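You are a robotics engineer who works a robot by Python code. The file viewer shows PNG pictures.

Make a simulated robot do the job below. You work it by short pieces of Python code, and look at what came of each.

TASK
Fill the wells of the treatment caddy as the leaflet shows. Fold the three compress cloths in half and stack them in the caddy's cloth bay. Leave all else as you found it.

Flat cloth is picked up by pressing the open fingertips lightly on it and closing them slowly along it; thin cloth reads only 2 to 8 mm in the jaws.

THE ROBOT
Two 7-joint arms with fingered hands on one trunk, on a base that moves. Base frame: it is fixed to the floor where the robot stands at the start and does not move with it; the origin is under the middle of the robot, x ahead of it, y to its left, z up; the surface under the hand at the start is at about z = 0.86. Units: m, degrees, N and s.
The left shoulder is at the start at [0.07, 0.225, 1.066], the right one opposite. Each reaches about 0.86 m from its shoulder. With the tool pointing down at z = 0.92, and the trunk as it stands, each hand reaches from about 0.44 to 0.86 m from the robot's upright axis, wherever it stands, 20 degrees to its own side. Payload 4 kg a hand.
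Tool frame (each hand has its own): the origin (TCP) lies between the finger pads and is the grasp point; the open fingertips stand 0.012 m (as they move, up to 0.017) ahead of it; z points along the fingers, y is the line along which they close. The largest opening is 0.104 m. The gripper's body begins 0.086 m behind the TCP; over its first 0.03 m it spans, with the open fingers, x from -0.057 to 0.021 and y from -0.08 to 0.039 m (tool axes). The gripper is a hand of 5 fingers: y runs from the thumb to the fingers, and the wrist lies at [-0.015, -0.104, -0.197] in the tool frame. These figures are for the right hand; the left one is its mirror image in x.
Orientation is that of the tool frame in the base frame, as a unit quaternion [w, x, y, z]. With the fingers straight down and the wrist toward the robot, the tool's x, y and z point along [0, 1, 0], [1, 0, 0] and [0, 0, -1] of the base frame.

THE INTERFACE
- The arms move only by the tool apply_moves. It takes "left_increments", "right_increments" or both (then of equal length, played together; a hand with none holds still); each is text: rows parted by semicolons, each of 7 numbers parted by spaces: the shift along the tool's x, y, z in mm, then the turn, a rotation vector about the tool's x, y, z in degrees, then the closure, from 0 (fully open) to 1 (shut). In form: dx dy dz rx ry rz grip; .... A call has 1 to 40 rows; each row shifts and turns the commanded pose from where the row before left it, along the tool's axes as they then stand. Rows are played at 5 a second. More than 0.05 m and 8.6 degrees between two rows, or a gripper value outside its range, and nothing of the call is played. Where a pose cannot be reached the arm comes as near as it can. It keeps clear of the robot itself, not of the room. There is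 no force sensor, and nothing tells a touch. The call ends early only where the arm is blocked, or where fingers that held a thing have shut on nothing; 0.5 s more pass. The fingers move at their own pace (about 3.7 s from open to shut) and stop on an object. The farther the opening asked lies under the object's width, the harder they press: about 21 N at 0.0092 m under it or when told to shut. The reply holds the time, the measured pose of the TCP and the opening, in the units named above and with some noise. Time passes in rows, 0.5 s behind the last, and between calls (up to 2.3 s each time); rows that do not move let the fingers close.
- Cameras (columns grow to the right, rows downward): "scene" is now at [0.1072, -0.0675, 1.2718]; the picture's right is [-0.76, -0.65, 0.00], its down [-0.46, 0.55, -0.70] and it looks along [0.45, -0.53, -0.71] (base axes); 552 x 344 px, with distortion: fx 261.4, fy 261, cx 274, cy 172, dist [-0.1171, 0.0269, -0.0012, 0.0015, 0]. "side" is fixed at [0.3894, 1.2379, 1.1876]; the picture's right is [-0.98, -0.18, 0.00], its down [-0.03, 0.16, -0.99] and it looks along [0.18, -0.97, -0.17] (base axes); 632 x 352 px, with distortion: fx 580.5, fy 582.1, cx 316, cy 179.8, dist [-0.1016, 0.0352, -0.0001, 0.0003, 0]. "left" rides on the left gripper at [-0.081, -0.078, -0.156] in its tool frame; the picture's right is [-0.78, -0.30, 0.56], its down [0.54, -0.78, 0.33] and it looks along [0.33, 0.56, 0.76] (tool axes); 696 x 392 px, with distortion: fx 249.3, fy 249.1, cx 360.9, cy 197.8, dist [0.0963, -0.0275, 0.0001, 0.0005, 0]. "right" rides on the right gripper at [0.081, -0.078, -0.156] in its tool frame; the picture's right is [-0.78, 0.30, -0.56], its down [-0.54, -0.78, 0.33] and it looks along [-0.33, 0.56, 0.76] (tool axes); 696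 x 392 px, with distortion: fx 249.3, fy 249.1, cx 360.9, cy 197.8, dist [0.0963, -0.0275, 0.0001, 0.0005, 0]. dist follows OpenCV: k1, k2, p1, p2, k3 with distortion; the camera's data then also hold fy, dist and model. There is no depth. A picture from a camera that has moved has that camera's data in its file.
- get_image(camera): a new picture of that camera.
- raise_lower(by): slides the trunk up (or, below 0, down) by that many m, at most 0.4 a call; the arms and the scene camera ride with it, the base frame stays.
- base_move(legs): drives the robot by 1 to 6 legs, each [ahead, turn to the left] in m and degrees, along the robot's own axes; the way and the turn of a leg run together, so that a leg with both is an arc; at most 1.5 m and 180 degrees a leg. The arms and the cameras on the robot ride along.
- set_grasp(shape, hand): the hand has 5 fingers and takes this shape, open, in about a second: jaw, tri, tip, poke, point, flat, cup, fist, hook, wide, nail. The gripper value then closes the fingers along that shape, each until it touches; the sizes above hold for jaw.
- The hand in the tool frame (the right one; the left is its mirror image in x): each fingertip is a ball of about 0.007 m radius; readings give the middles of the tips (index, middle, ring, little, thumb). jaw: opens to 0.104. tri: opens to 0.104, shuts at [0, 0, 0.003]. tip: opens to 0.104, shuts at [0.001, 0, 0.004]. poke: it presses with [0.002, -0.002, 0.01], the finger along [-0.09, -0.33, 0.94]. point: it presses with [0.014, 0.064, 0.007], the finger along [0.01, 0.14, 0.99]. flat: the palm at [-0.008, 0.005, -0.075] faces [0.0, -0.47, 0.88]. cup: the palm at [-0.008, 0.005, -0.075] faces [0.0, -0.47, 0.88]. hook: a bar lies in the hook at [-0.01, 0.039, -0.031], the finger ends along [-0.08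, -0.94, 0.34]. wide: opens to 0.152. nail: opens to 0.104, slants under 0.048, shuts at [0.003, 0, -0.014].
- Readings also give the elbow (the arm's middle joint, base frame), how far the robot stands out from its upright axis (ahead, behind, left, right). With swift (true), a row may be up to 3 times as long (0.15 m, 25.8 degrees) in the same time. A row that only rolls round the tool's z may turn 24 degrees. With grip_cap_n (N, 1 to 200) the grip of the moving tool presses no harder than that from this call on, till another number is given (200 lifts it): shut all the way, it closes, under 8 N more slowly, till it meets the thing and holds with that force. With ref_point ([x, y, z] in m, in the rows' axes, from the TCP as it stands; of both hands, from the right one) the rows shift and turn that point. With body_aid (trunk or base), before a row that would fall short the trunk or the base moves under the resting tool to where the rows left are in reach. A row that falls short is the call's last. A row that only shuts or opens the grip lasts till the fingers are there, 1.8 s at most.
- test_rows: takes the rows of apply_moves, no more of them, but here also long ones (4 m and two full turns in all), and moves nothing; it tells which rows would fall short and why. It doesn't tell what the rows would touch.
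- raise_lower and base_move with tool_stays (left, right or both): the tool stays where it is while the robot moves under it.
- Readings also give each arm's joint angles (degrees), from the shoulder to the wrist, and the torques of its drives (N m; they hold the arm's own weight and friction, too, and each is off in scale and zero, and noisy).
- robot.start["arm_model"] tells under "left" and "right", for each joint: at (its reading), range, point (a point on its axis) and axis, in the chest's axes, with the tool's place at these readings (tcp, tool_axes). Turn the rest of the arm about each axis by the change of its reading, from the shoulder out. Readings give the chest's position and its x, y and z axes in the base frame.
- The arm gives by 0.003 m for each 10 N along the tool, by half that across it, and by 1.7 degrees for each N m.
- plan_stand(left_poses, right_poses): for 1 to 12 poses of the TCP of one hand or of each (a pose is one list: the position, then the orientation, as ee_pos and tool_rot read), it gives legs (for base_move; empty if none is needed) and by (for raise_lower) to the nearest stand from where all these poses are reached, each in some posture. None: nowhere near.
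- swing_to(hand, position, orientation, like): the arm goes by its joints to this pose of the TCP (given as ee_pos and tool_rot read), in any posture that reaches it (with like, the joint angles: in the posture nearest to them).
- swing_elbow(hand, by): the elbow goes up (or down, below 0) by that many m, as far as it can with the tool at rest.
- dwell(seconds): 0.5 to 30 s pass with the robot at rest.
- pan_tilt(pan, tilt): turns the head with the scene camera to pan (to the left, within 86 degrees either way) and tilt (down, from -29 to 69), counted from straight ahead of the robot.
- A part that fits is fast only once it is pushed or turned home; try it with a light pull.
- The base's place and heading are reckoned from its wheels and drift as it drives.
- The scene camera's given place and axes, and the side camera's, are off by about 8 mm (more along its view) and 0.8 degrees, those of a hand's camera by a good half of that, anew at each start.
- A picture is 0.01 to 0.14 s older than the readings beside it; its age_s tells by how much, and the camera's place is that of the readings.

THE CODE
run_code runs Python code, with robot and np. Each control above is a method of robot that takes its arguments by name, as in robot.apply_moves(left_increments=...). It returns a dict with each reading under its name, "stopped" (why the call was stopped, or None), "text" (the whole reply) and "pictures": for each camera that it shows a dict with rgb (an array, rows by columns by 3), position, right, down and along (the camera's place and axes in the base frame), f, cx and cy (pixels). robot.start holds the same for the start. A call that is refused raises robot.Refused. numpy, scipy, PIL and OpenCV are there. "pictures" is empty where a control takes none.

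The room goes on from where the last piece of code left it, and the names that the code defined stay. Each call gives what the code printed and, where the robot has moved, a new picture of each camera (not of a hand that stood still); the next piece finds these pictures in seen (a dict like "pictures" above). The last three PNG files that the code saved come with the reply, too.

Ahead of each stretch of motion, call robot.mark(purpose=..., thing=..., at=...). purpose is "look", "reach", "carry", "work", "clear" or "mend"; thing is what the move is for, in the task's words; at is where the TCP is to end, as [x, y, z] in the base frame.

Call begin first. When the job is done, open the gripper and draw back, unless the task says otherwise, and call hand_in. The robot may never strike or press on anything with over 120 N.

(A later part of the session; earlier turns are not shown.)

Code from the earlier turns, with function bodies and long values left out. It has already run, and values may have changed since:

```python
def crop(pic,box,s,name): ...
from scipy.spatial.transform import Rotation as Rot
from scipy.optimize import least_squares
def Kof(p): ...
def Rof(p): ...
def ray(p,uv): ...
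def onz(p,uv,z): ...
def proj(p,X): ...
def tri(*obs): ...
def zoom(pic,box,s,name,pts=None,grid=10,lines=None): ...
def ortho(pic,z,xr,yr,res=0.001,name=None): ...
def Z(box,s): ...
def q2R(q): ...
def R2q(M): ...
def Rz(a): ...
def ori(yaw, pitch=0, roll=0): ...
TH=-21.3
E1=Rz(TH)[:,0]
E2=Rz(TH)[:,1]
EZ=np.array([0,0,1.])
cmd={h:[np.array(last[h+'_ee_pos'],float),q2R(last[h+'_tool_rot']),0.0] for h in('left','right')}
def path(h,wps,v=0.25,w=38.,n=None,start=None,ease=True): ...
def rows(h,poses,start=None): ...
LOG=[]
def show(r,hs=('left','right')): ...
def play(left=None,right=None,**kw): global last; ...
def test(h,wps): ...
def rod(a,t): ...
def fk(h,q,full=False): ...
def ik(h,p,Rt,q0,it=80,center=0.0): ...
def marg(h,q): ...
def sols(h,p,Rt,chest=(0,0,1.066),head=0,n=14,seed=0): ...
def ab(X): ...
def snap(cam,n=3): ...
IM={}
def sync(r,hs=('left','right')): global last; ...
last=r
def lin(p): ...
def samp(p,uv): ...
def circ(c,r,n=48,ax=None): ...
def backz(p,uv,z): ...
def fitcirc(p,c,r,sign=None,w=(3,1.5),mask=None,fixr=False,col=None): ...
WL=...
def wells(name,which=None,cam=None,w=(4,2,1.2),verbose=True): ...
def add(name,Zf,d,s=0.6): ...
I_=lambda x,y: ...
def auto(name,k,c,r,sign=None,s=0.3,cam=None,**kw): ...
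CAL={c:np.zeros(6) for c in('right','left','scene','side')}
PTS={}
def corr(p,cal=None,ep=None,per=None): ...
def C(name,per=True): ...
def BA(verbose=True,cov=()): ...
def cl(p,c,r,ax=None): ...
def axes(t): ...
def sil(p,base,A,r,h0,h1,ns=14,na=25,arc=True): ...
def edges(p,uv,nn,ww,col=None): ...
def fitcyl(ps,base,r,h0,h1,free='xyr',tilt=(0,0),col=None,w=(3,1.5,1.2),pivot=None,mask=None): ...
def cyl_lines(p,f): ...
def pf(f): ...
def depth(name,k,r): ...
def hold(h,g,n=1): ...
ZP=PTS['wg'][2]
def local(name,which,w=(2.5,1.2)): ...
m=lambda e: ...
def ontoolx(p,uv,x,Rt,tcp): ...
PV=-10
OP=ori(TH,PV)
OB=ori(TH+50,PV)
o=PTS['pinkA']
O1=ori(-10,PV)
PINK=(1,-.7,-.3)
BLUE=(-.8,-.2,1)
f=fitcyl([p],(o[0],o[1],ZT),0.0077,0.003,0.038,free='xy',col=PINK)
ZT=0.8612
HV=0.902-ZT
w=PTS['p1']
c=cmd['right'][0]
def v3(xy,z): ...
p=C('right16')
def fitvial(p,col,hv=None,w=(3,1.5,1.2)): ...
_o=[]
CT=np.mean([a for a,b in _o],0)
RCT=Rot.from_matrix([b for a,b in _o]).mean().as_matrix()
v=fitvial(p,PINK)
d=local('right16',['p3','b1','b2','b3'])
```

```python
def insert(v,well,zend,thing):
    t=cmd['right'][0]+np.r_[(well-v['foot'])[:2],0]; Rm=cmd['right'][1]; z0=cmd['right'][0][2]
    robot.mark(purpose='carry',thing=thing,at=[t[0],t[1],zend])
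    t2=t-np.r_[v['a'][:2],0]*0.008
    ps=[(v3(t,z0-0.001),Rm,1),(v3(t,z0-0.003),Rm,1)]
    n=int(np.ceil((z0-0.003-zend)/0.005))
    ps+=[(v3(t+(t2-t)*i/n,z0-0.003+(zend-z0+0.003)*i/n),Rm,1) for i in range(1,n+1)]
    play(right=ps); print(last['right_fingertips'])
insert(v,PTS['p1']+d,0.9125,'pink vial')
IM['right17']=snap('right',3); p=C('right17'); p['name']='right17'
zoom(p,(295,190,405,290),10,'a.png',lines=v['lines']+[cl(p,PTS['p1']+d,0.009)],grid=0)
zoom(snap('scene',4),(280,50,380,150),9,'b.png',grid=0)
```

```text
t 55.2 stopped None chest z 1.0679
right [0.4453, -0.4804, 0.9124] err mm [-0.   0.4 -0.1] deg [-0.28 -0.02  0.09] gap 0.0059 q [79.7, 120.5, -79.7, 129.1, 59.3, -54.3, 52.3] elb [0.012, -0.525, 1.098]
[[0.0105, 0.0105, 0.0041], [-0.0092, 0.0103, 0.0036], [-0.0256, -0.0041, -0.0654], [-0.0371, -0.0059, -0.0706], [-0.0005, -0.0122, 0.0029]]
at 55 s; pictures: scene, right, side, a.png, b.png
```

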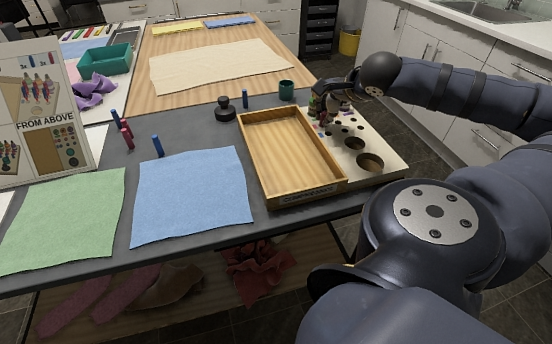

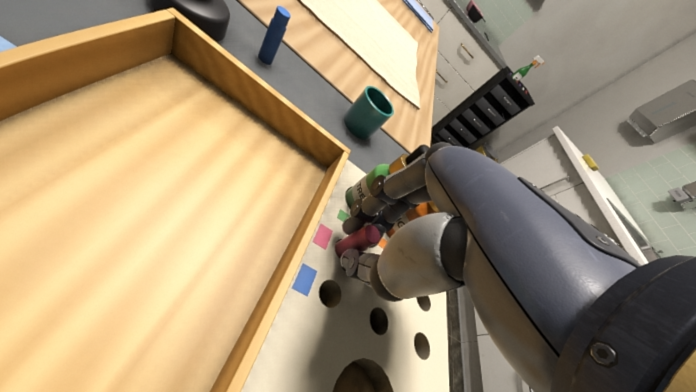

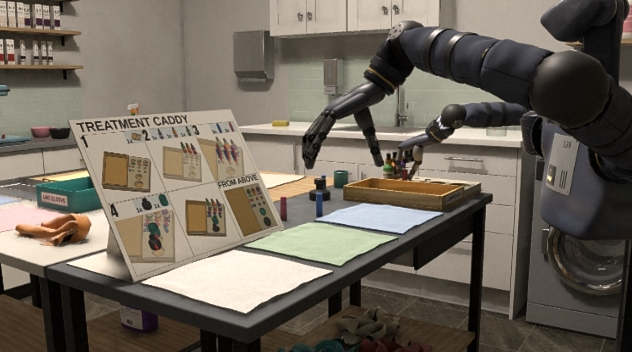

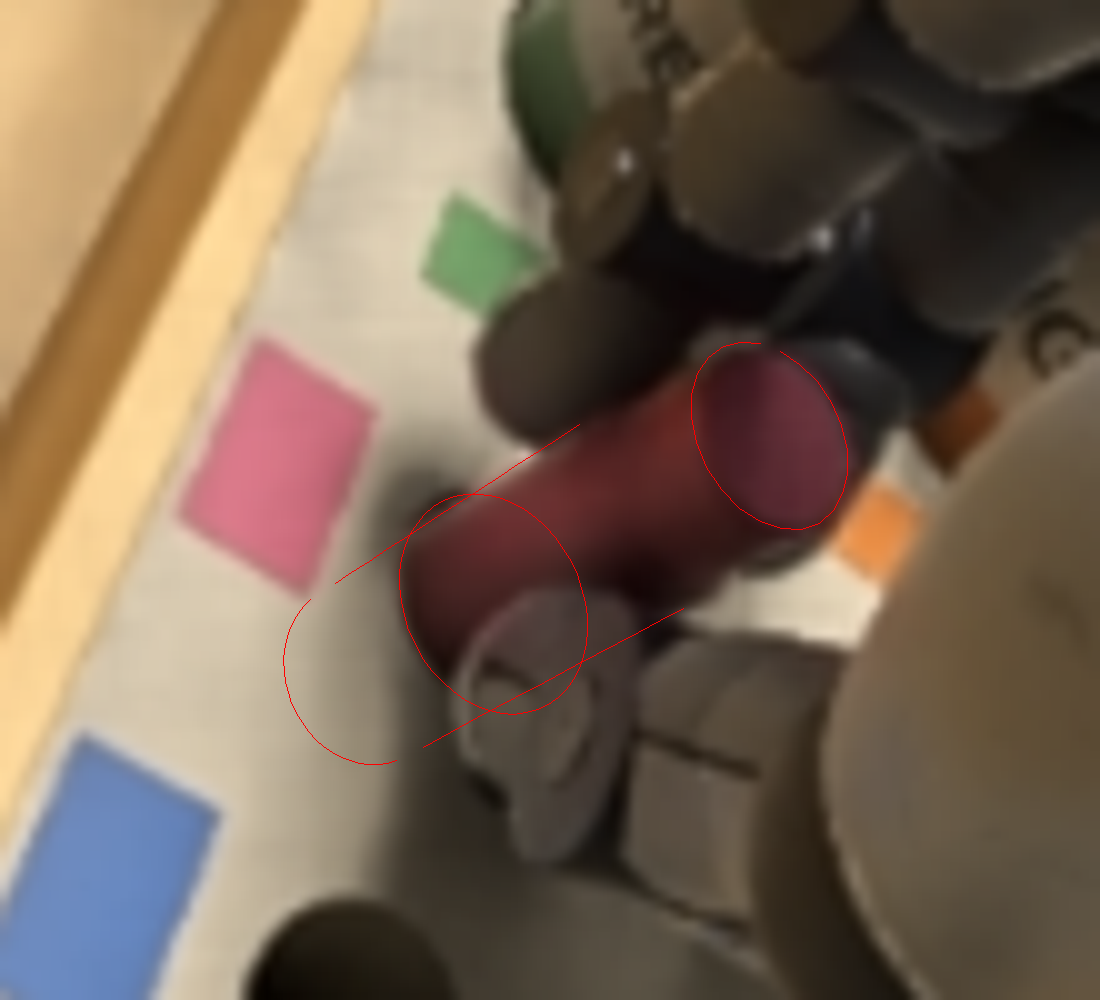

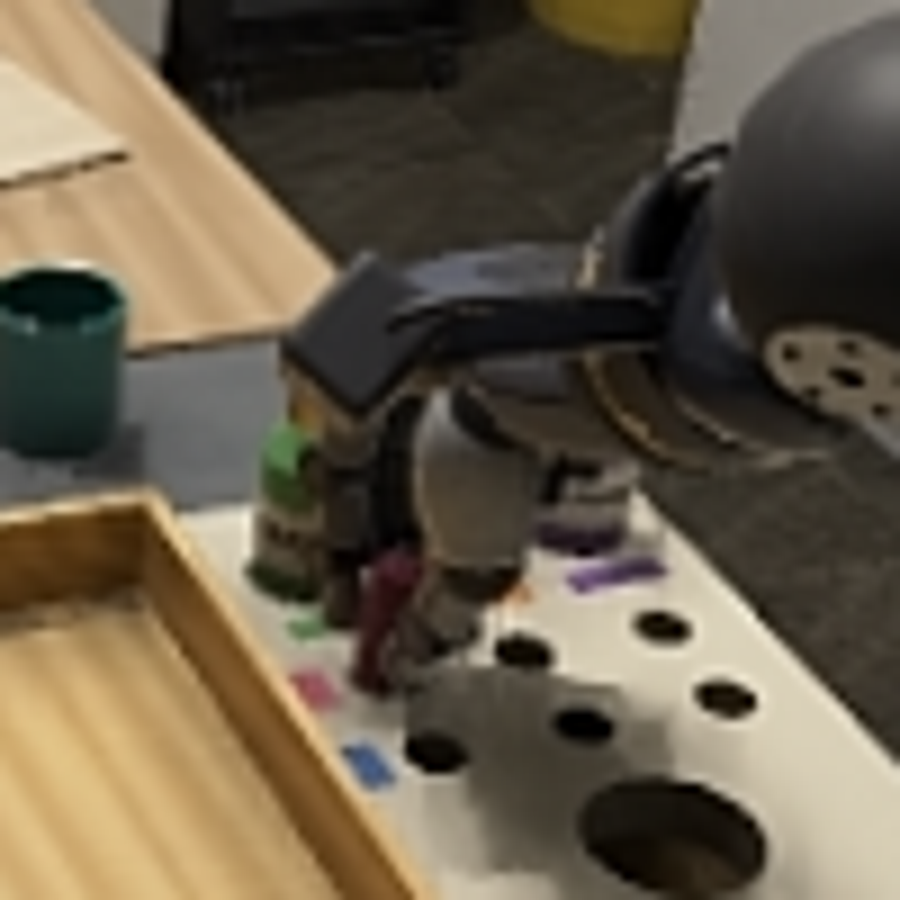

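```python
BA(verbose=False,cov=('pinkB','pinkC','blueA','blueB','blueC','p2','p3','b1','b2','b3','wc','ws','cup','stone')); print(CAL['right'])
ZP=PTS['wg'][2]
for k in WL: WL[k]=(PTS[k][0],PTS[k][1],WL[k][2])
def fwd(yaw): return Rz(yaw)[:,0]
def release(thing,g=0.76):
    c=cmd['right'][0]; robot.mark(purpose='clear',thing=thing,at=[c[0],c[1],0.97]); play(right=hold('right',g))
def goto_vial(o,yaw,thing,via,g=0.72,v=0.2):
    c,Rc,_=cmd['right']; O1=ori(yaw,PV); t=v3(o-0.0015*fwd(yaw),0.902)
    robot.mark(purpose='reach',thing=thing,at=list(t))
    ps=path('right',[(v3(c,0.955),Rc,cmd['right'][2])]+via+[(v3(t,0.945),O1,g)],v=v)
    ps+=path('right',[(t,O1,g)],v=0.07,start=ps[-1],ease=False)
    tr=robot.test_rows(right_increments=rows('right',ps))['text']
    if not tr.startswith('every row'): print(tr); raise SystemExit
    play(right=ps); print(last['right_fingertips']); return t
def look_vial(name,o,col):
    IM[name]=snap('right',3); p=C(name)
    f=fitcyl([p],(o[0],o[1],ZT),0.0077,0.003,0.038,free='xy',col=col); pf(f)
    Rt=cmd['right'][1]; off=Rt.T@(v3(f['base'],0.902-0.0035)-cmd['right'][0]); print('vial in tool axes at the pads, mm',(off*1000).round(1))
    zoom(p,(245,170,405,340),6,'a.png',lines=cyl_lines(p,f)+[cl(p,v3(f['base'],0.9178),0.0066)],grid=0); return f,off
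release('pink vial')
c=cmd['right'][0]; o=PTS['pinkC']
t=goto_vial(o,15,'pink vial',[(v3(c-0.005*E1+0.06*E2,0.985),ori(TH+4,PV),0.74),(v3(o-0.03*fwd(15)-0.04*E2,0.975),ori(12,PV),0.72)])
f,off=look_vial('right18',o,PINK)
```

```text
b1 [ 0.4156 -0.4685  0.8907] [0.8 0.8 1.3]
b2 [ 0.3981 -0.5099  0.8907] [0.8 0.8 1.3]
b3 [ 0.3806 -0.5515  0.8908] [0.8 0.8 1.3]
blueA [ 0.6443 -0.1291  0.9173] [1.  0.9 1.4]
blueB [ 0.6815 -0.4088  0.9173] [1.  0.9 1.3]
blueC [ 0.8356 -0.0822  0.9172] [1.2 1.  1.4]
cup [ 0.6478 -0.5378  0.9114] [1.  1.  1.5]
p2 [ 0.4313 -0.524   0.8908] [0.8 0.8 1.3]
p3 [ 0.4138 -0.5655  0.8908] [0.8 0.8 1.3]
pinkB [ 0.7221 -0.0793  0.9174] [1.  0.9 1.3]
pinkC [ 0.766  -0.0904  0.9174] [1.1 0.9 1.3]
stone [ 0.6793 -0.3386  0.9191] [1.8 1.1 1.6]
wc [ 0.3519 -0.4906  0.8907] [0.8 0.9 1.3]
ws [ 0.2893 -0.4641  0.8907] [0.8 0.9 1.3]
[ 0.0029 -0.0055 -0.0006  0.0021  0.0025  0.0054]
t 56.9 stopped None chest z 1.0679
right [0.4453, -0.4805, 0.9126] err mm [-0.   0.3  0.1] deg [-0.28 -0.02  0.09] gap 0.0253 q [79.8, 120.5, -79.6, 129.1, 59.3, -54.3, 52.3] elb [0.012, -0.525, 1.098]
t 61.2 stopped None chest z 1.0702
right [0.7648, -0.0898, 0.9018] err mm [ 0.3  1.  -0.2] deg [0.05 0.11 0.09] gap 0.029 q [78.4, 36.4, -68.4, 74.5, 52.4, -60.8, 33.9] elb [0.407, -0.342, 1.022]
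[[0.0087, 0.0218, 0.0038], [-0.0093, 0.0209, 0.0044], [-0.0249, -0.007, -0.0545], [-0.0366, -0.0083, -0.0622], [0.0003, -0.0225, 0.0034]]
base [ 0.7663 -0.0899  0.8612] tilt [0. 0.] d 15.4 med 0.1 37
vial in tool axes at the pads, mm [0.4 1.3 3.8]
at 61 s; pictures: scene, right, side, a.png
```

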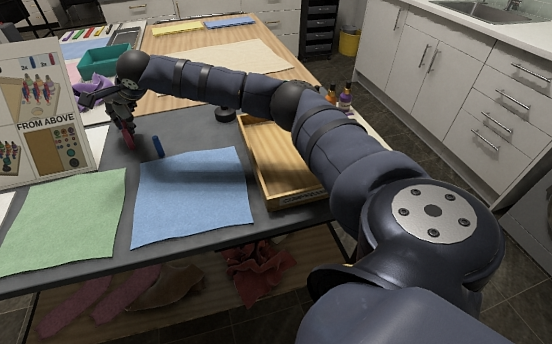

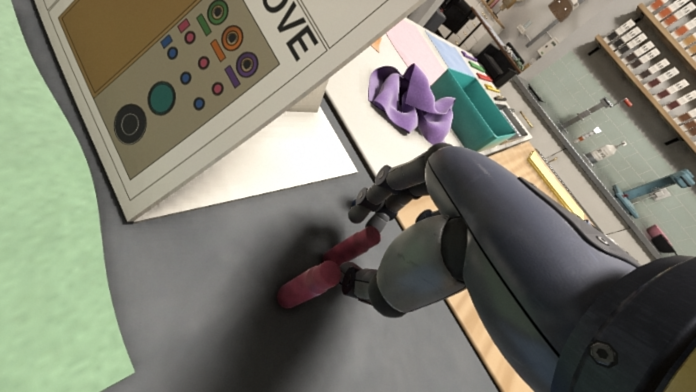

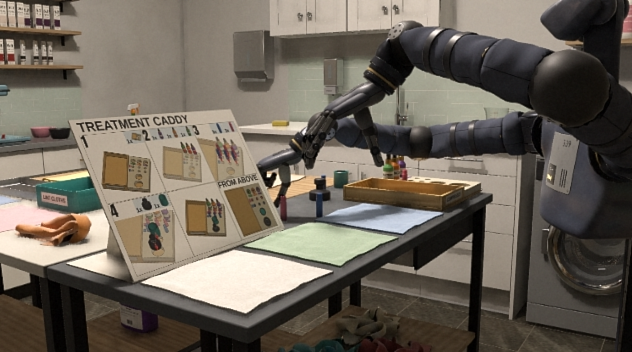

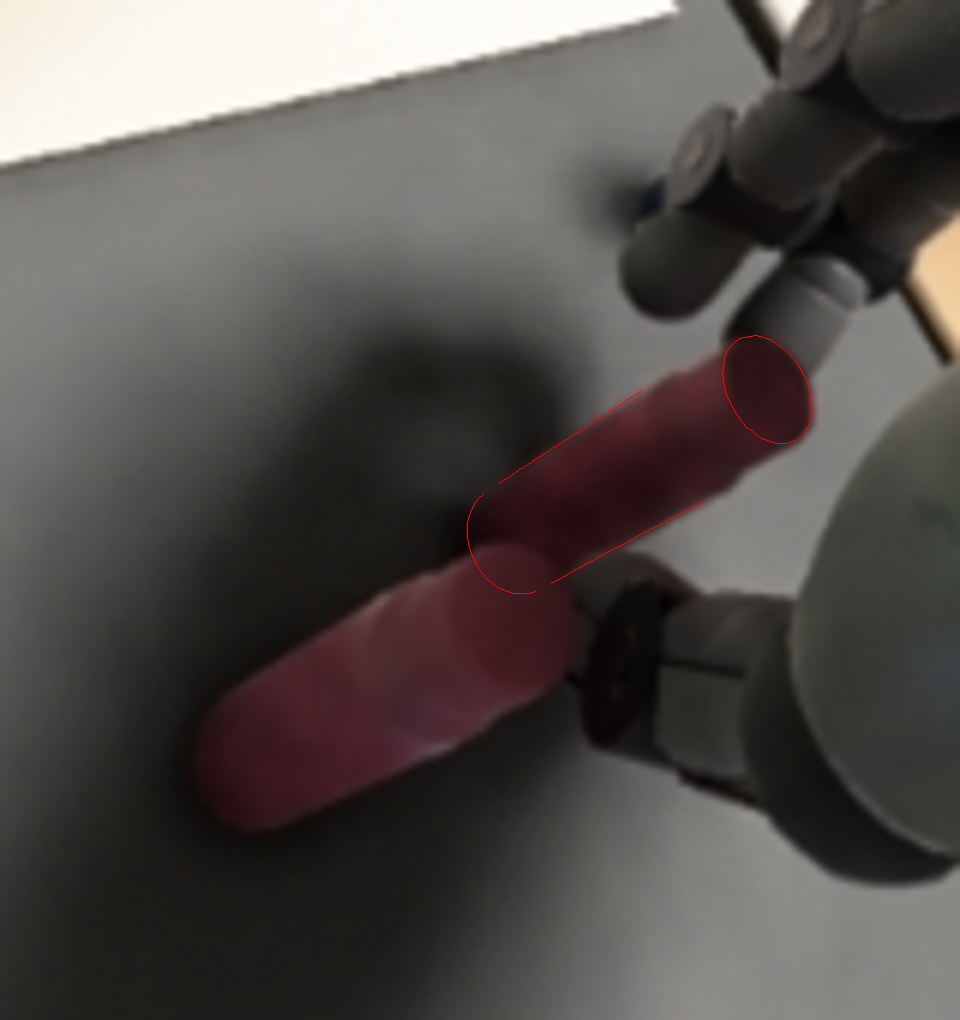

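```python
def grip_vial(thing):
    c=cmd['right'][0]; robot.mark(purpose='reach',thing=thing,at=list(c))
    play(right=hold('right',1.0,2),grip_cap_n=6); print(last['right_fingertips'])
    return 0.003<last['right_finger_gap']<0.013
def carry_vial(k,Rm,thing,via,v=0.2):
    w=PTS[k]; c,Rc,_=cmd['right']; yw=Rm[:,1].copy(); yw[2]=0; yw/=np.linalg.norm(yw); t=v3(w-0.003*yw,0.938)
    robot.mark(purpose='carry',thing=thing,at=[t[0],t[1],0.9125])
    ps=path('right',[(v3(c,0.945),Rc,1)]+via+[(v3(t,0.965),Rm,1),(t,Rm,1)],v=v)
    tr=robot.test_rows(right_increments=rows('right',ps))['text']
    if not tr.startswith('every row'): print(tr); raise SystemExit
    play(right=ps); print(last['right_fingertips'])
def measure(name,k,col,which):
    IM[name]=snap('right',3); p=C(name); p['name']=name
    v=fitvial(p,col); d=local(name,which); well=PTS[k]+d; print('well',well,'shift mm',((well-v['foot'])*1000).round(1))
    zoom(p,(285,190,405,300),9,'a.png',lines=v['lines']+[cl(p,well,0.009)],pts=v['e'],grid=0); return v,well
crop(IM['right18'],(100,0,280,160),6,'b.png')
if grip_vial('pink vial'):
    c=cmd['right'][0]; w=PTS['p2']
    carry_vial('p2',OP,'pink vial',[(v3(c-0.02*E1-0.03*E2,0.985),ori(12,PV),1),(v3(w-0.012*E1+0.04*E2,0.992),OP,1)])
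    v,well=measure('right19','p2',PINK,['b1','b2','b3','wc'])
```

```text
t 63.1 stopped None chest z 1.0702
right [0.7646, -0.0899, 0.9023] err mm [0.1 0.9 0.3] deg [0.21 0.13 0.11] gap 0.0053 q [78.4, 36.4, -68.4, 74.5, 52.5, -60.9, 33.9] elb [0.407, -0.342, 1.022]
[[0.0086, 0.0086, 0.0051], [-0.0086, 0.0096, 0.0047], [-0.0249, -0.0068, -0.0627], [-0.0375, -0.0068, -0.0671], [0.0, -0.0139, 0.0023]]
t 67.4 stopped None chest z 1.0702
right [0.4284, -0.5221, 0.9377] err mm [-0.1  0.8 -0.3] deg [-0.09  0.12  0.2 ] gap 0.005 q [84.3, 124.8, -78.5, 123.8, 69.3, -54.4, 38.5] elb [-0.013, -0.517, 1.091]
[[0.0098, 0.0083, 0.0048], [-0.0088, 0.0095, 0.0045], [-0.025, -0.0038, -0.0651], [-0.0371, -0.005, -0.0701], [0.0, -0.0139, 0.0023]]
foot [ 0.4289 -0.523   0.8969] lean deg (x,y) [-0.7  1.4] grip off mm [-0.  -0.3 -0. ] n 54 med 0.12
  b1 [-0.2  0.1] 17.9 0.06 48
  b2 [-0.2  0. ] 17.9 0.08 45
  b3 [-0.2  0. ] 17.8 0.09 48
  wc [-0.1  0.1] 49.9 0.08 25
well [ 0.4312 -0.5239  0.8908] shift mm [ 2.3 -0.8 -6.1]
at 67 s; pictures: scene, right, side, b.png, a.png
```

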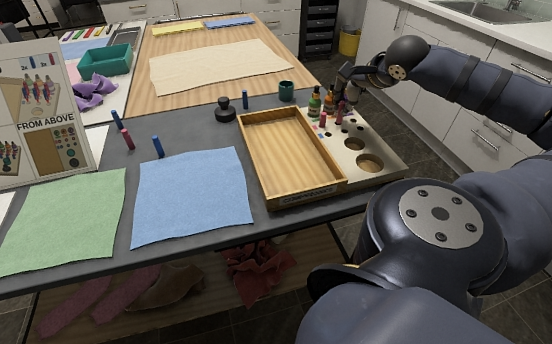

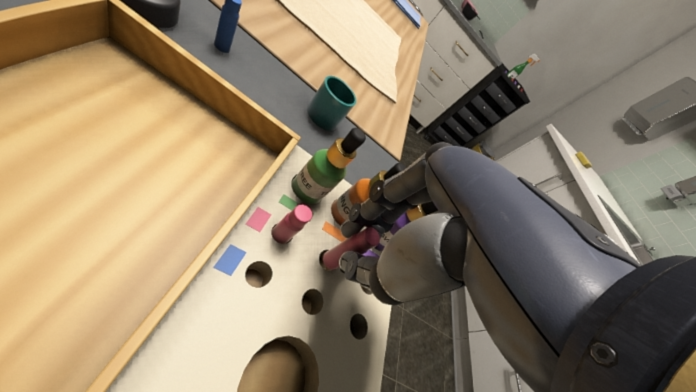

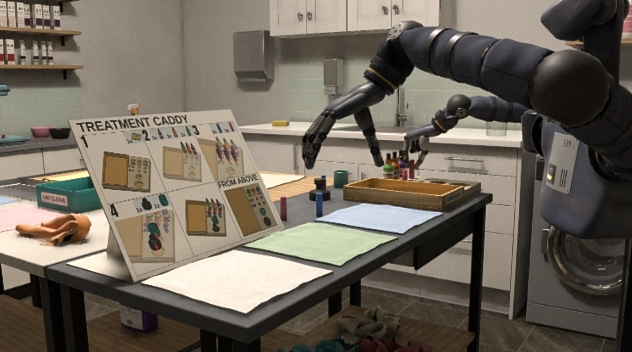

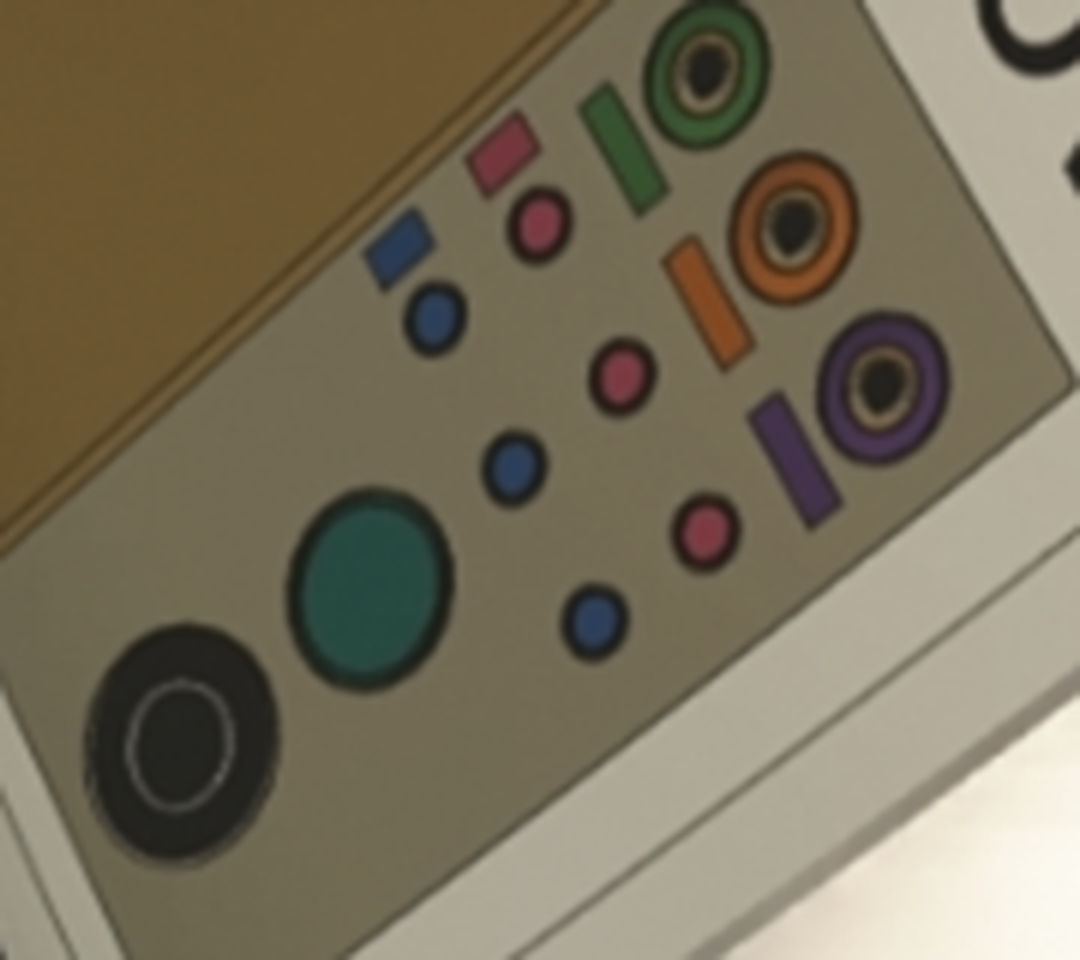

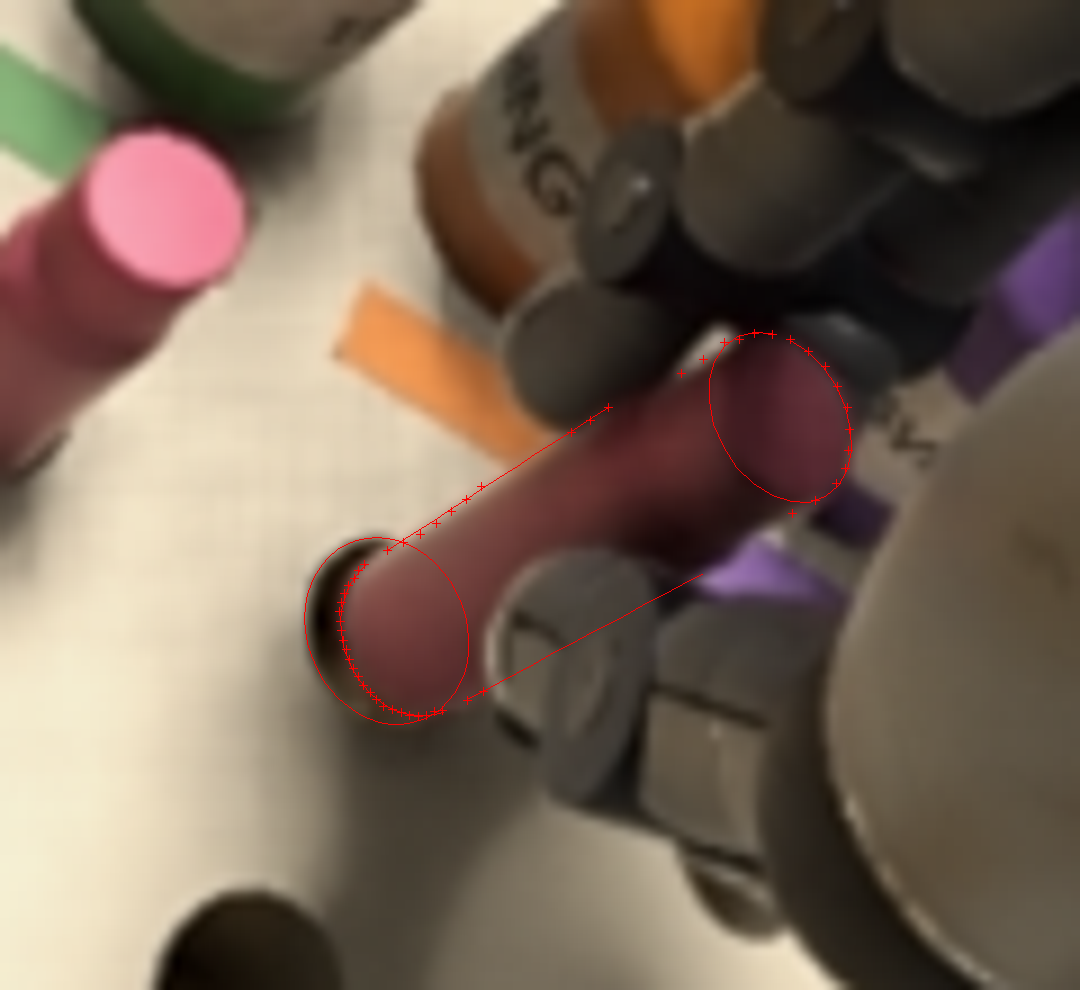

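```python
def seated(name,v,well):
    IM[name]=snap('right',2); p=C(name)
    zoom(p,(285,190,405,300),7,'c.png',lines=v['lines']+[cl(p,well,0.009)],grid=0)
    # did the cap stay where it was in the hand?
    u=v['lines'][3]; c0=u.mean(0); n=(u-c0)/np.linalg.norm(u-c0,axis=1)[:,None]; use=n@np.array([0.87,-0.5])>0.2
    e,ok,st=edges(p,u,n,4,v['col']); s=np.median(((e-u)*n).sum(1)[use&ok]) if (use&ok).sum()>3 else 9
    print('cap moved px',round(float(s),2)); return abs(s)<1.0
v['col']=PINK
insert(v,well,0.9122,'pink vial')
if seated('right20',v,well):
    release('pink vial')
    c=cmd['right'][0]; o=PTS['pinkB']
    t=goto_vial(o,0,'pink vial',[(v3(c-0.005*E1+0.06*E2,0.985),ori(TH+3,PV),0.74),(v3(o-0.03*fwd(0)-0.04*E2,0.975),ori(-2,PV),0.72)])
    f,off=look_vial('right21',o,PINK)
```

```text
t 69.0 stopped None chest z 1.0702
right [0.431, -0.5237, 0.9125] err mm [0.1 0.2 0.3] deg [-0.09  0.12  0.2 ] gap 0.005 q [83.8, 124.5, -83.3, 123.7, 65.1, -50.4, 41.0] elb [-0.011, -0.518, 1.091]
[[0.0098, 0.0083, 0.0048], [-0.0088, 0.0095, 0.0045], [-0.025, -0.0038, -0.0651], [-0.0371, -0.005, -0.0701], [0.0, -0.0139, 0.0023]]
cap moved px 0.2
t 70.5 stopped None chest z 1.0702
right [0.4311, -0.5236, 0.9124] err mm [0.2 0.3 0.2] deg [-0.09  0.12  0.2 ] gap 0.023 q [83.8, 124.5, -83.3, 123.7, 65.0, -50.4, 41.0] elb [-0.011, -0.518, 1.091]
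t 74.9 stopped None chest z 1.0696
right [0.7201, -0.0789, 0.9017] err mm [-0.5  0.4 -0.3] deg [0.15 0.1  0.09] gap 0.0262 q [78.4, 36.7, -71.1, 87.6, 40.4, -75.8, 59.1] elb [0.406, -0.343, 1.021]
[[0.0096, 0.0209, 0.0039], [-0.009, 0.0207, 0.0035], [-0.0253, -0.0071, -0.0546], [-0.0363, -0.0096, -0.0612], [0.0, -0.0216, 0.0029]]
base [ 0.7222 -0.0788  0.8612] tilt [0. 0.] d 15.4 med 0.11 53
vial in tool axes at the pads, mm [0.5 0.9 3.7]
at 75 s; pictures: scene, right, side, c.png, a.png
```

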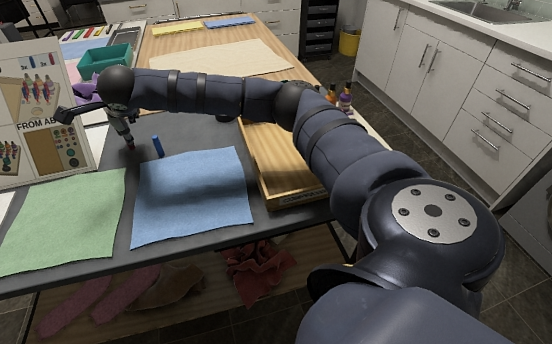

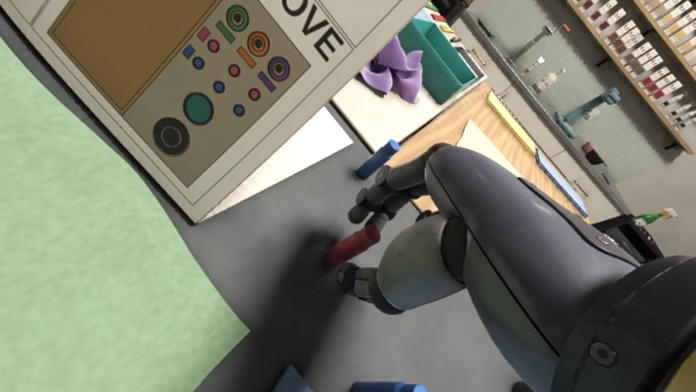

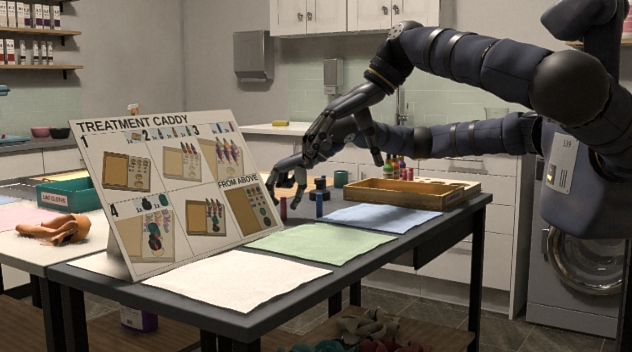

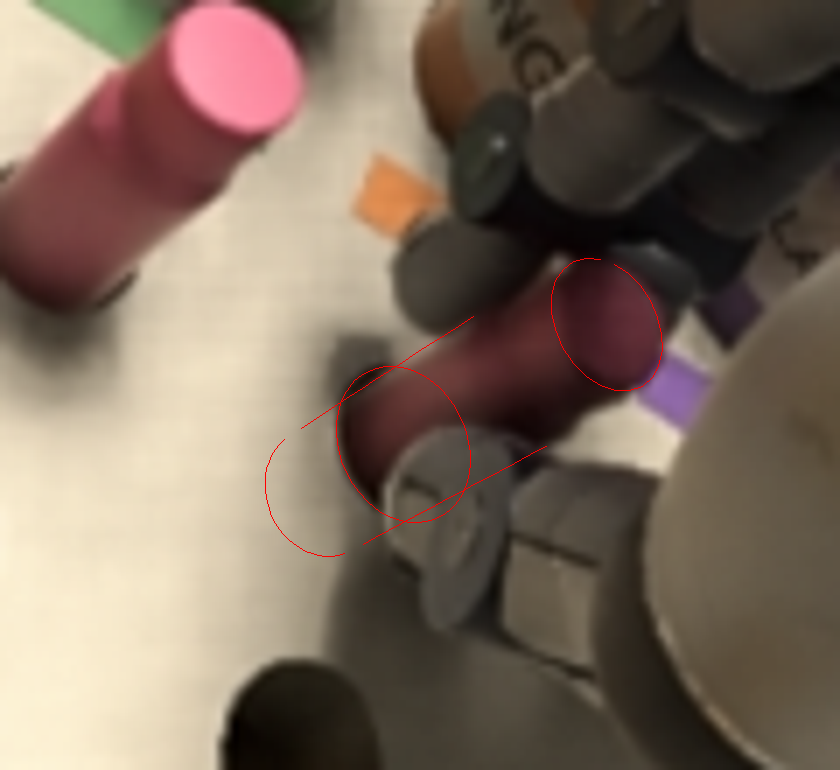

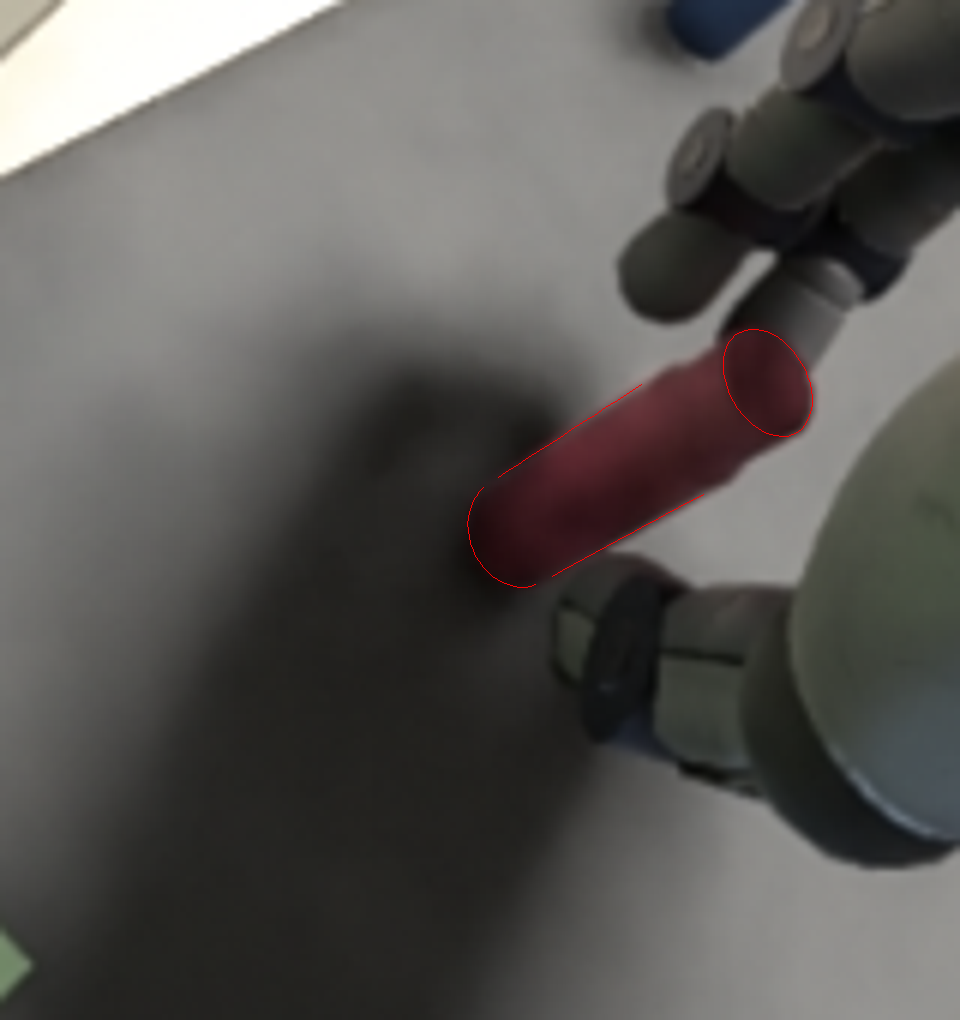

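```python
if grip_vial('pink vial'):
    c=cmd['right'][0]; w=PTS['p3']
    carry_vial('p3',OP,'pink vial',[(v3(c-0.02*E1-0.03*E2,0.985),ori(-2,PV),1),(v3(w-0.012*E1+0.04*E2,0.995),OP,1)])
    v,well=measure('right22','p3',PINK,['b1','b2','b3','wc']); v['col']=PINK
```

```text
t 76.6 stopped None chest z 1.0696
right [0.7202, -0.0784, 0.902] err mm [-0.4  0.9  0. ] deg [0.14 0.1  0.26] gap 0.0054 q [78.4, 36.7, -71.1, 87.6, 40.4, -75.8, 59.1] elb [0.406, -0.343, 1.021]
[[0.0091, 0.0126, 0.0042], [-0.009, 0.0107, 0.0037], [-0.0251, -0.0071, -0.0611], [-0.0355, -0.0083, -0.0675], [-0.0003, -0.0112, 0.004]]
t 80.9 stopped None chest z 1.0699
right [0.4108, -0.5633, 0.9381] err mm [-0.2  1.1  0.1] deg [-0.13  0.2  -0.16] gap 0.0061 q [86.7, 128.0, -80.2, 118.4, 74.8, -52.5, 28.1] elb [-0.031, -0.51, 1.084]
[[0.009, 0.0105, 0.0038], [-0.009, 0.0107, 0.0037], [-0.0247, -0.004, -0.065], [-0.0367, -0.0047, -0.0705], [-0.0002, -0.0126, 0.0033]]
foot [ 0.4135 -0.5634  0.8978] lean deg (x,y) [-0.6 -0.9] grip off mm [ 2.1 -1.1  0.5] n 57 med 0.11
  b1 [-0.   0.2] 17.9 0.06 48
  b2 [0.1 0.2] 17.9 0.04 48
  b3 [0.1 0.2] 17.9 0.07 45
  wc [0.1 0.3] 49.8 0.11 33
well [ 0.4139 -0.5653  0.8908] shift mm [ 0.4 -1.9 -7. ]
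at 81 s; pictures: scene, right, side, a.png
```

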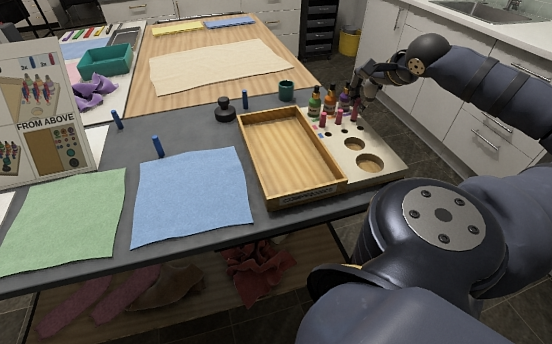

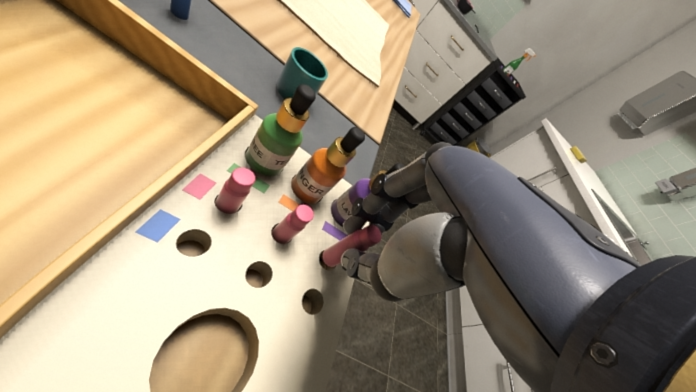

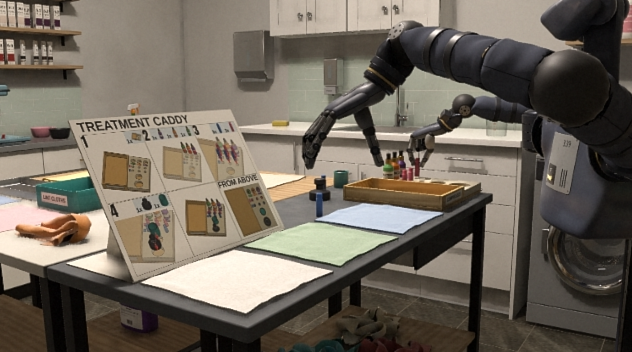

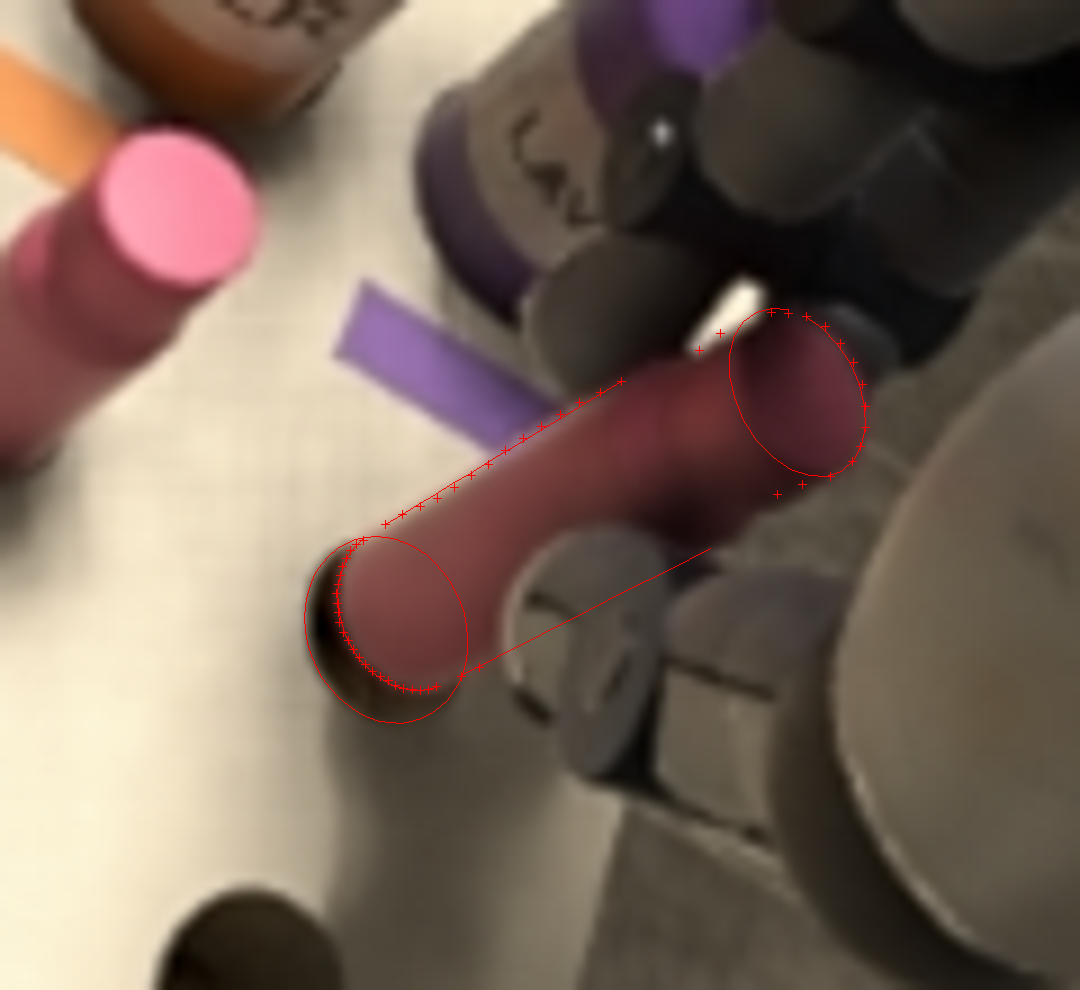

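```python
def onlevel(p,X,z): d=X-p['position']; return p['position']+d*(z-p['position'][2])/d[2]
v['foot']=onlevel(C('right22'),v['foot'],0.8971); print(((well-v['foot'])*1000).round(1))
insert(v,well,0.9122,'pink vial')
if seated('right23',v,well):
    release('pink vial')
    c=cmd['right'][0]; o=PTS['blueB']
    t=goto_vial(o,12,'blue vial',[(v3(c+0.012*E2,0.998),ori(TH+2,PV),0.74),(v3(c+0.06*E1+0.10*E2,1.005),ori(-5,PV),0.74),(v3(o-0.02*E1-0.01*E2,0.975),ori(10,PV),0.72)])
    f,off=look_vial('right24',o,BLUE)
```

```text
[ 0.1 -1.4 -6.3]
t 82.6 stopped None chest z 1.0701
right [0.4109, -0.5657, 0.9121] err mm [-0.3  0.  -0.1] deg [-0.13  0.2  -0.22] gap 0.0061 q [88.0, 128.2, -85.7, 118.4, 71.3, -49.0, 29.2] elb [-0.032, -0.51, 1.078]
[[0.009, 0.0105, 0.0038], [-0.009, 0.0107, 0.0037], [-0.0247, -0.004, -0.065], [-0.0367, -0.0047, -0.0705], [-0.0002, -0.0126, 0.0033]]
cap moved px -0.0
t 84.1 stopped None chest z 1.0701
right [0.411, -0.5657, 0.9126] err mm [-0.2  0.   0.4] deg [-0.13  0.2  -0.16] gap 0.0254 q [88.0, 128.2, -85.6, 118.4, 71.3, -49.1, 29.2] elb [-0.032, -0.51, 1.078]
t 87.7 stopped None chest z 1.0707
right [0.6793, -0.409, 0.9015] err mm [-0.7  0.1 -0.5] deg [ 0.19 -0.01 -0.17] gap 0.029 q [73.5, 78.5, -68.8, 84.0, 83.6, -47.6, 3.8] elb [0.244, -0.511, 1.054]
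[[0.0092, 0.0214, 0.004], [-0.0083, 0.0213, 0.0041], [-0.0249, -0.0067, -0.0553], [-0.0372, -0.0079, -0.0612], [-0.0002, -0.0219, 0.0033]]
base [ 0.682  -0.4086  0.8612] tilt [0. 0.] d 15.4 med 0.21 53
vial in tool axes at the pads, mm [0.1 1.5 3.8]
at 88 s; pictures: scene, right, side, c.png, a.png
```

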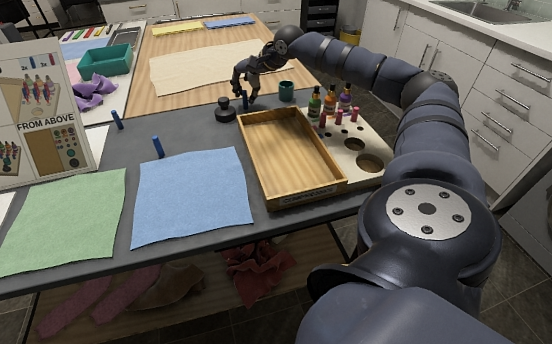

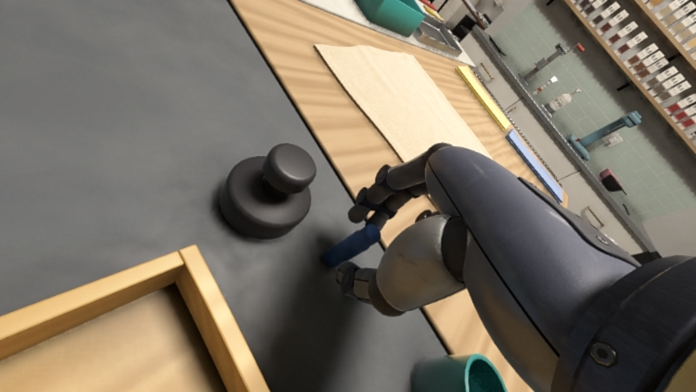

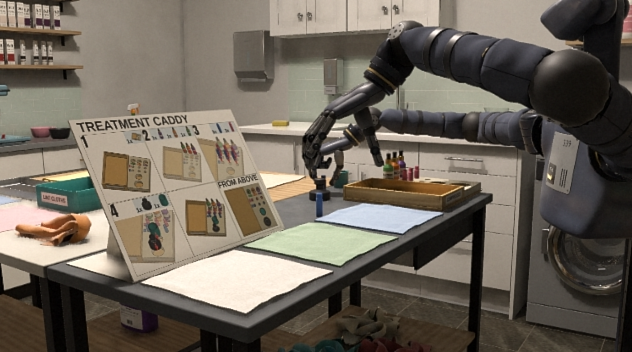

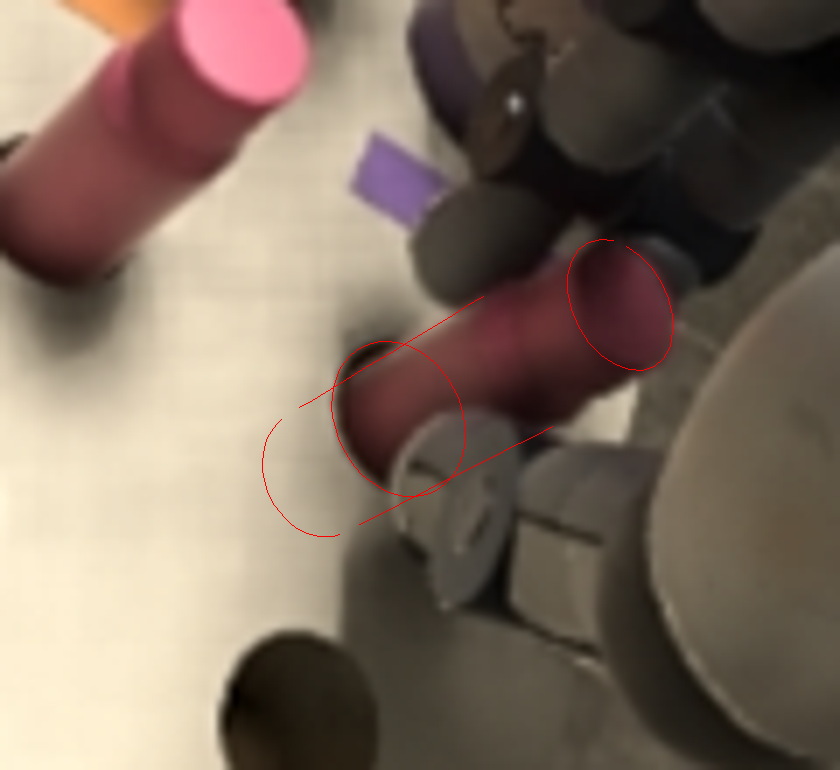

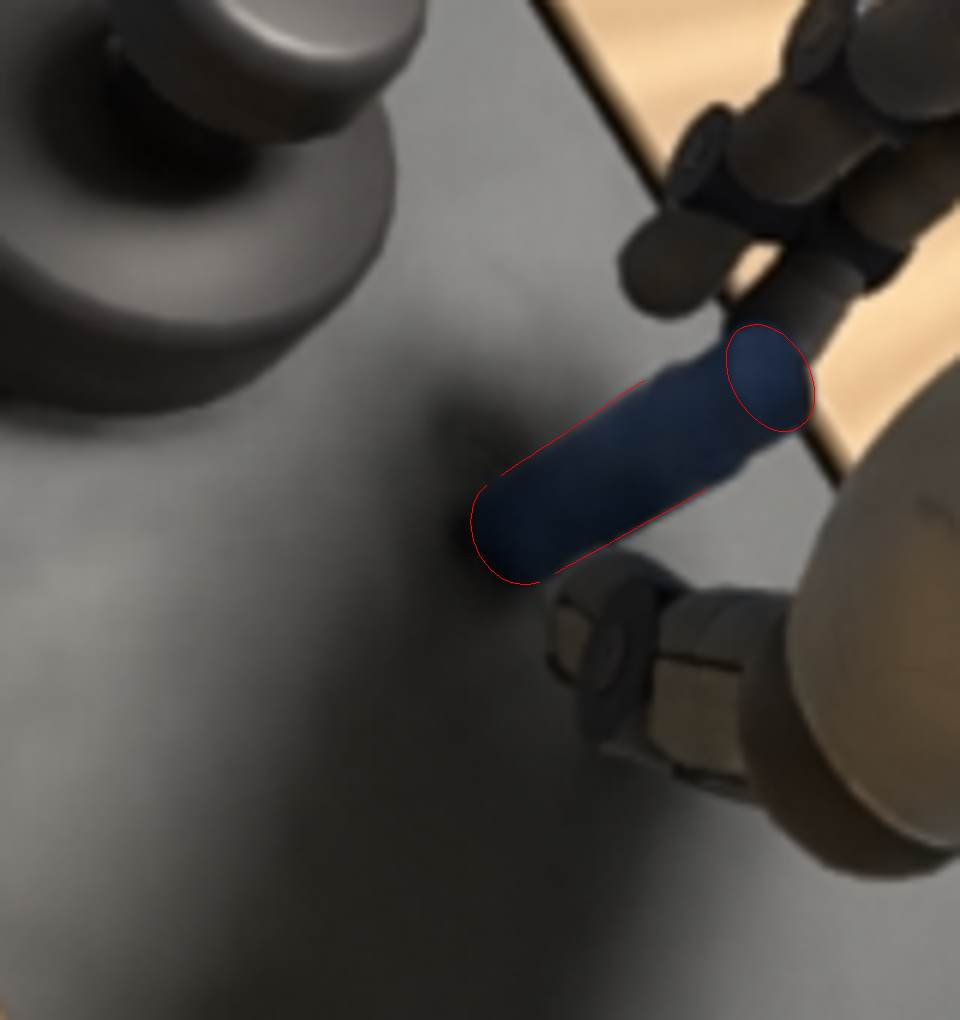

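```python
def AB(a,b,z): return a*E1+b*E2+z*EZ
def measure(name,k,col,which):
    IM[name]=snap('right',3); p=C(name); p['name']=name
    v=fitvial(p,col); d=local(name,which); well=PTS[k]+d; v['col']=col
    zexp=ZP+cmd['right'][0][2]-0.902-0.030; v['foot']=onlevel(p,v['foot'],0.6*zexp+0.4*v['foot'][2])
    print('well',well,'shift mm',((well-v['foot'])*1000).round(1))
    zoom(p,(285,190,405,300),9,'a.png',lines=v['lines']+[cl(p,well,0.009)],pts=v['e'],grid=0); return v,well
if grip_vial('blue vial'):
    c=cmd['right'][0]; w=PTS['b3']
    carry_vial('b3',OB,'blue vial',[(v3(c-0.04*E1-0.005*E2,0.985),ori(14,PV),1),(AB(0.58,-0.22,0.995),ori(22,PV),1),(v3(w-0.008*E1+0.03*E2,0.99),OB,1)])
    v,well=measure('right25','b3',BLUE,['b1','b2','wc','ws'])
```

```text
t 89.6 stopped None chest z 1.0707
right [0.6793, -0.4089, 0.902] err mm [-0.7  0.2  0. ] deg [ 0.19 -0.01 -0.17] gap 0.0086 q [73.5, 78.5, -68.8, 84.0, 83.6, -47.6, 3.8] elb [0.243, -0.511, 1.054]
[[0.0084, 0.01, 0.0031], [-0.009, 0.011, 0.0043], [-0.0249, -0.006, -0.0623], [-0.0352, -0.0068, -0.0671], [-0.0003, -0.0138, 0.0033]]
t 92.7 stopped None chest z 1.0707
right [0.377, -0.5527, 0.9377] err mm [-1.   0.2 -0.3] deg [ 0.07 -0.11 -0.02] gap 0.0083 q [95.7, 125.8, -84.0, 97.6, 123.3, -69.1, -50.7] elb [-0.018, -0.515, 1.055]
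[[0.0091, 0.0088, 0.0036], [-0.0093, 0.0099, 0.0037], [-0.0253, -0.0046, -0.0652], [-0.0372, -0.0045, -0.0693], [-0.0003, -0.0138, 0.0033]]
foot [ 0.3785 -0.5519  0.8972] lean deg (x,y) [ 0.1 -2. ] grip off mm [ 1.5 -0.7  0.2] n 57 med 0.21
  b1 [0.5 0.1] 17.4 0.0 48
  b2 [0.6 0.1] 17.5 0.01 48
  wc [0.6 0.1] 49.6 0.09 48
  ws [0.7 0. ] 61.6 0.12 48
well [ 0.3812 -0.5514  0.8908] shift mm [ 2.5  0.5 -6.1]
at 93 s; pictures: scene, right, side, a.png
```

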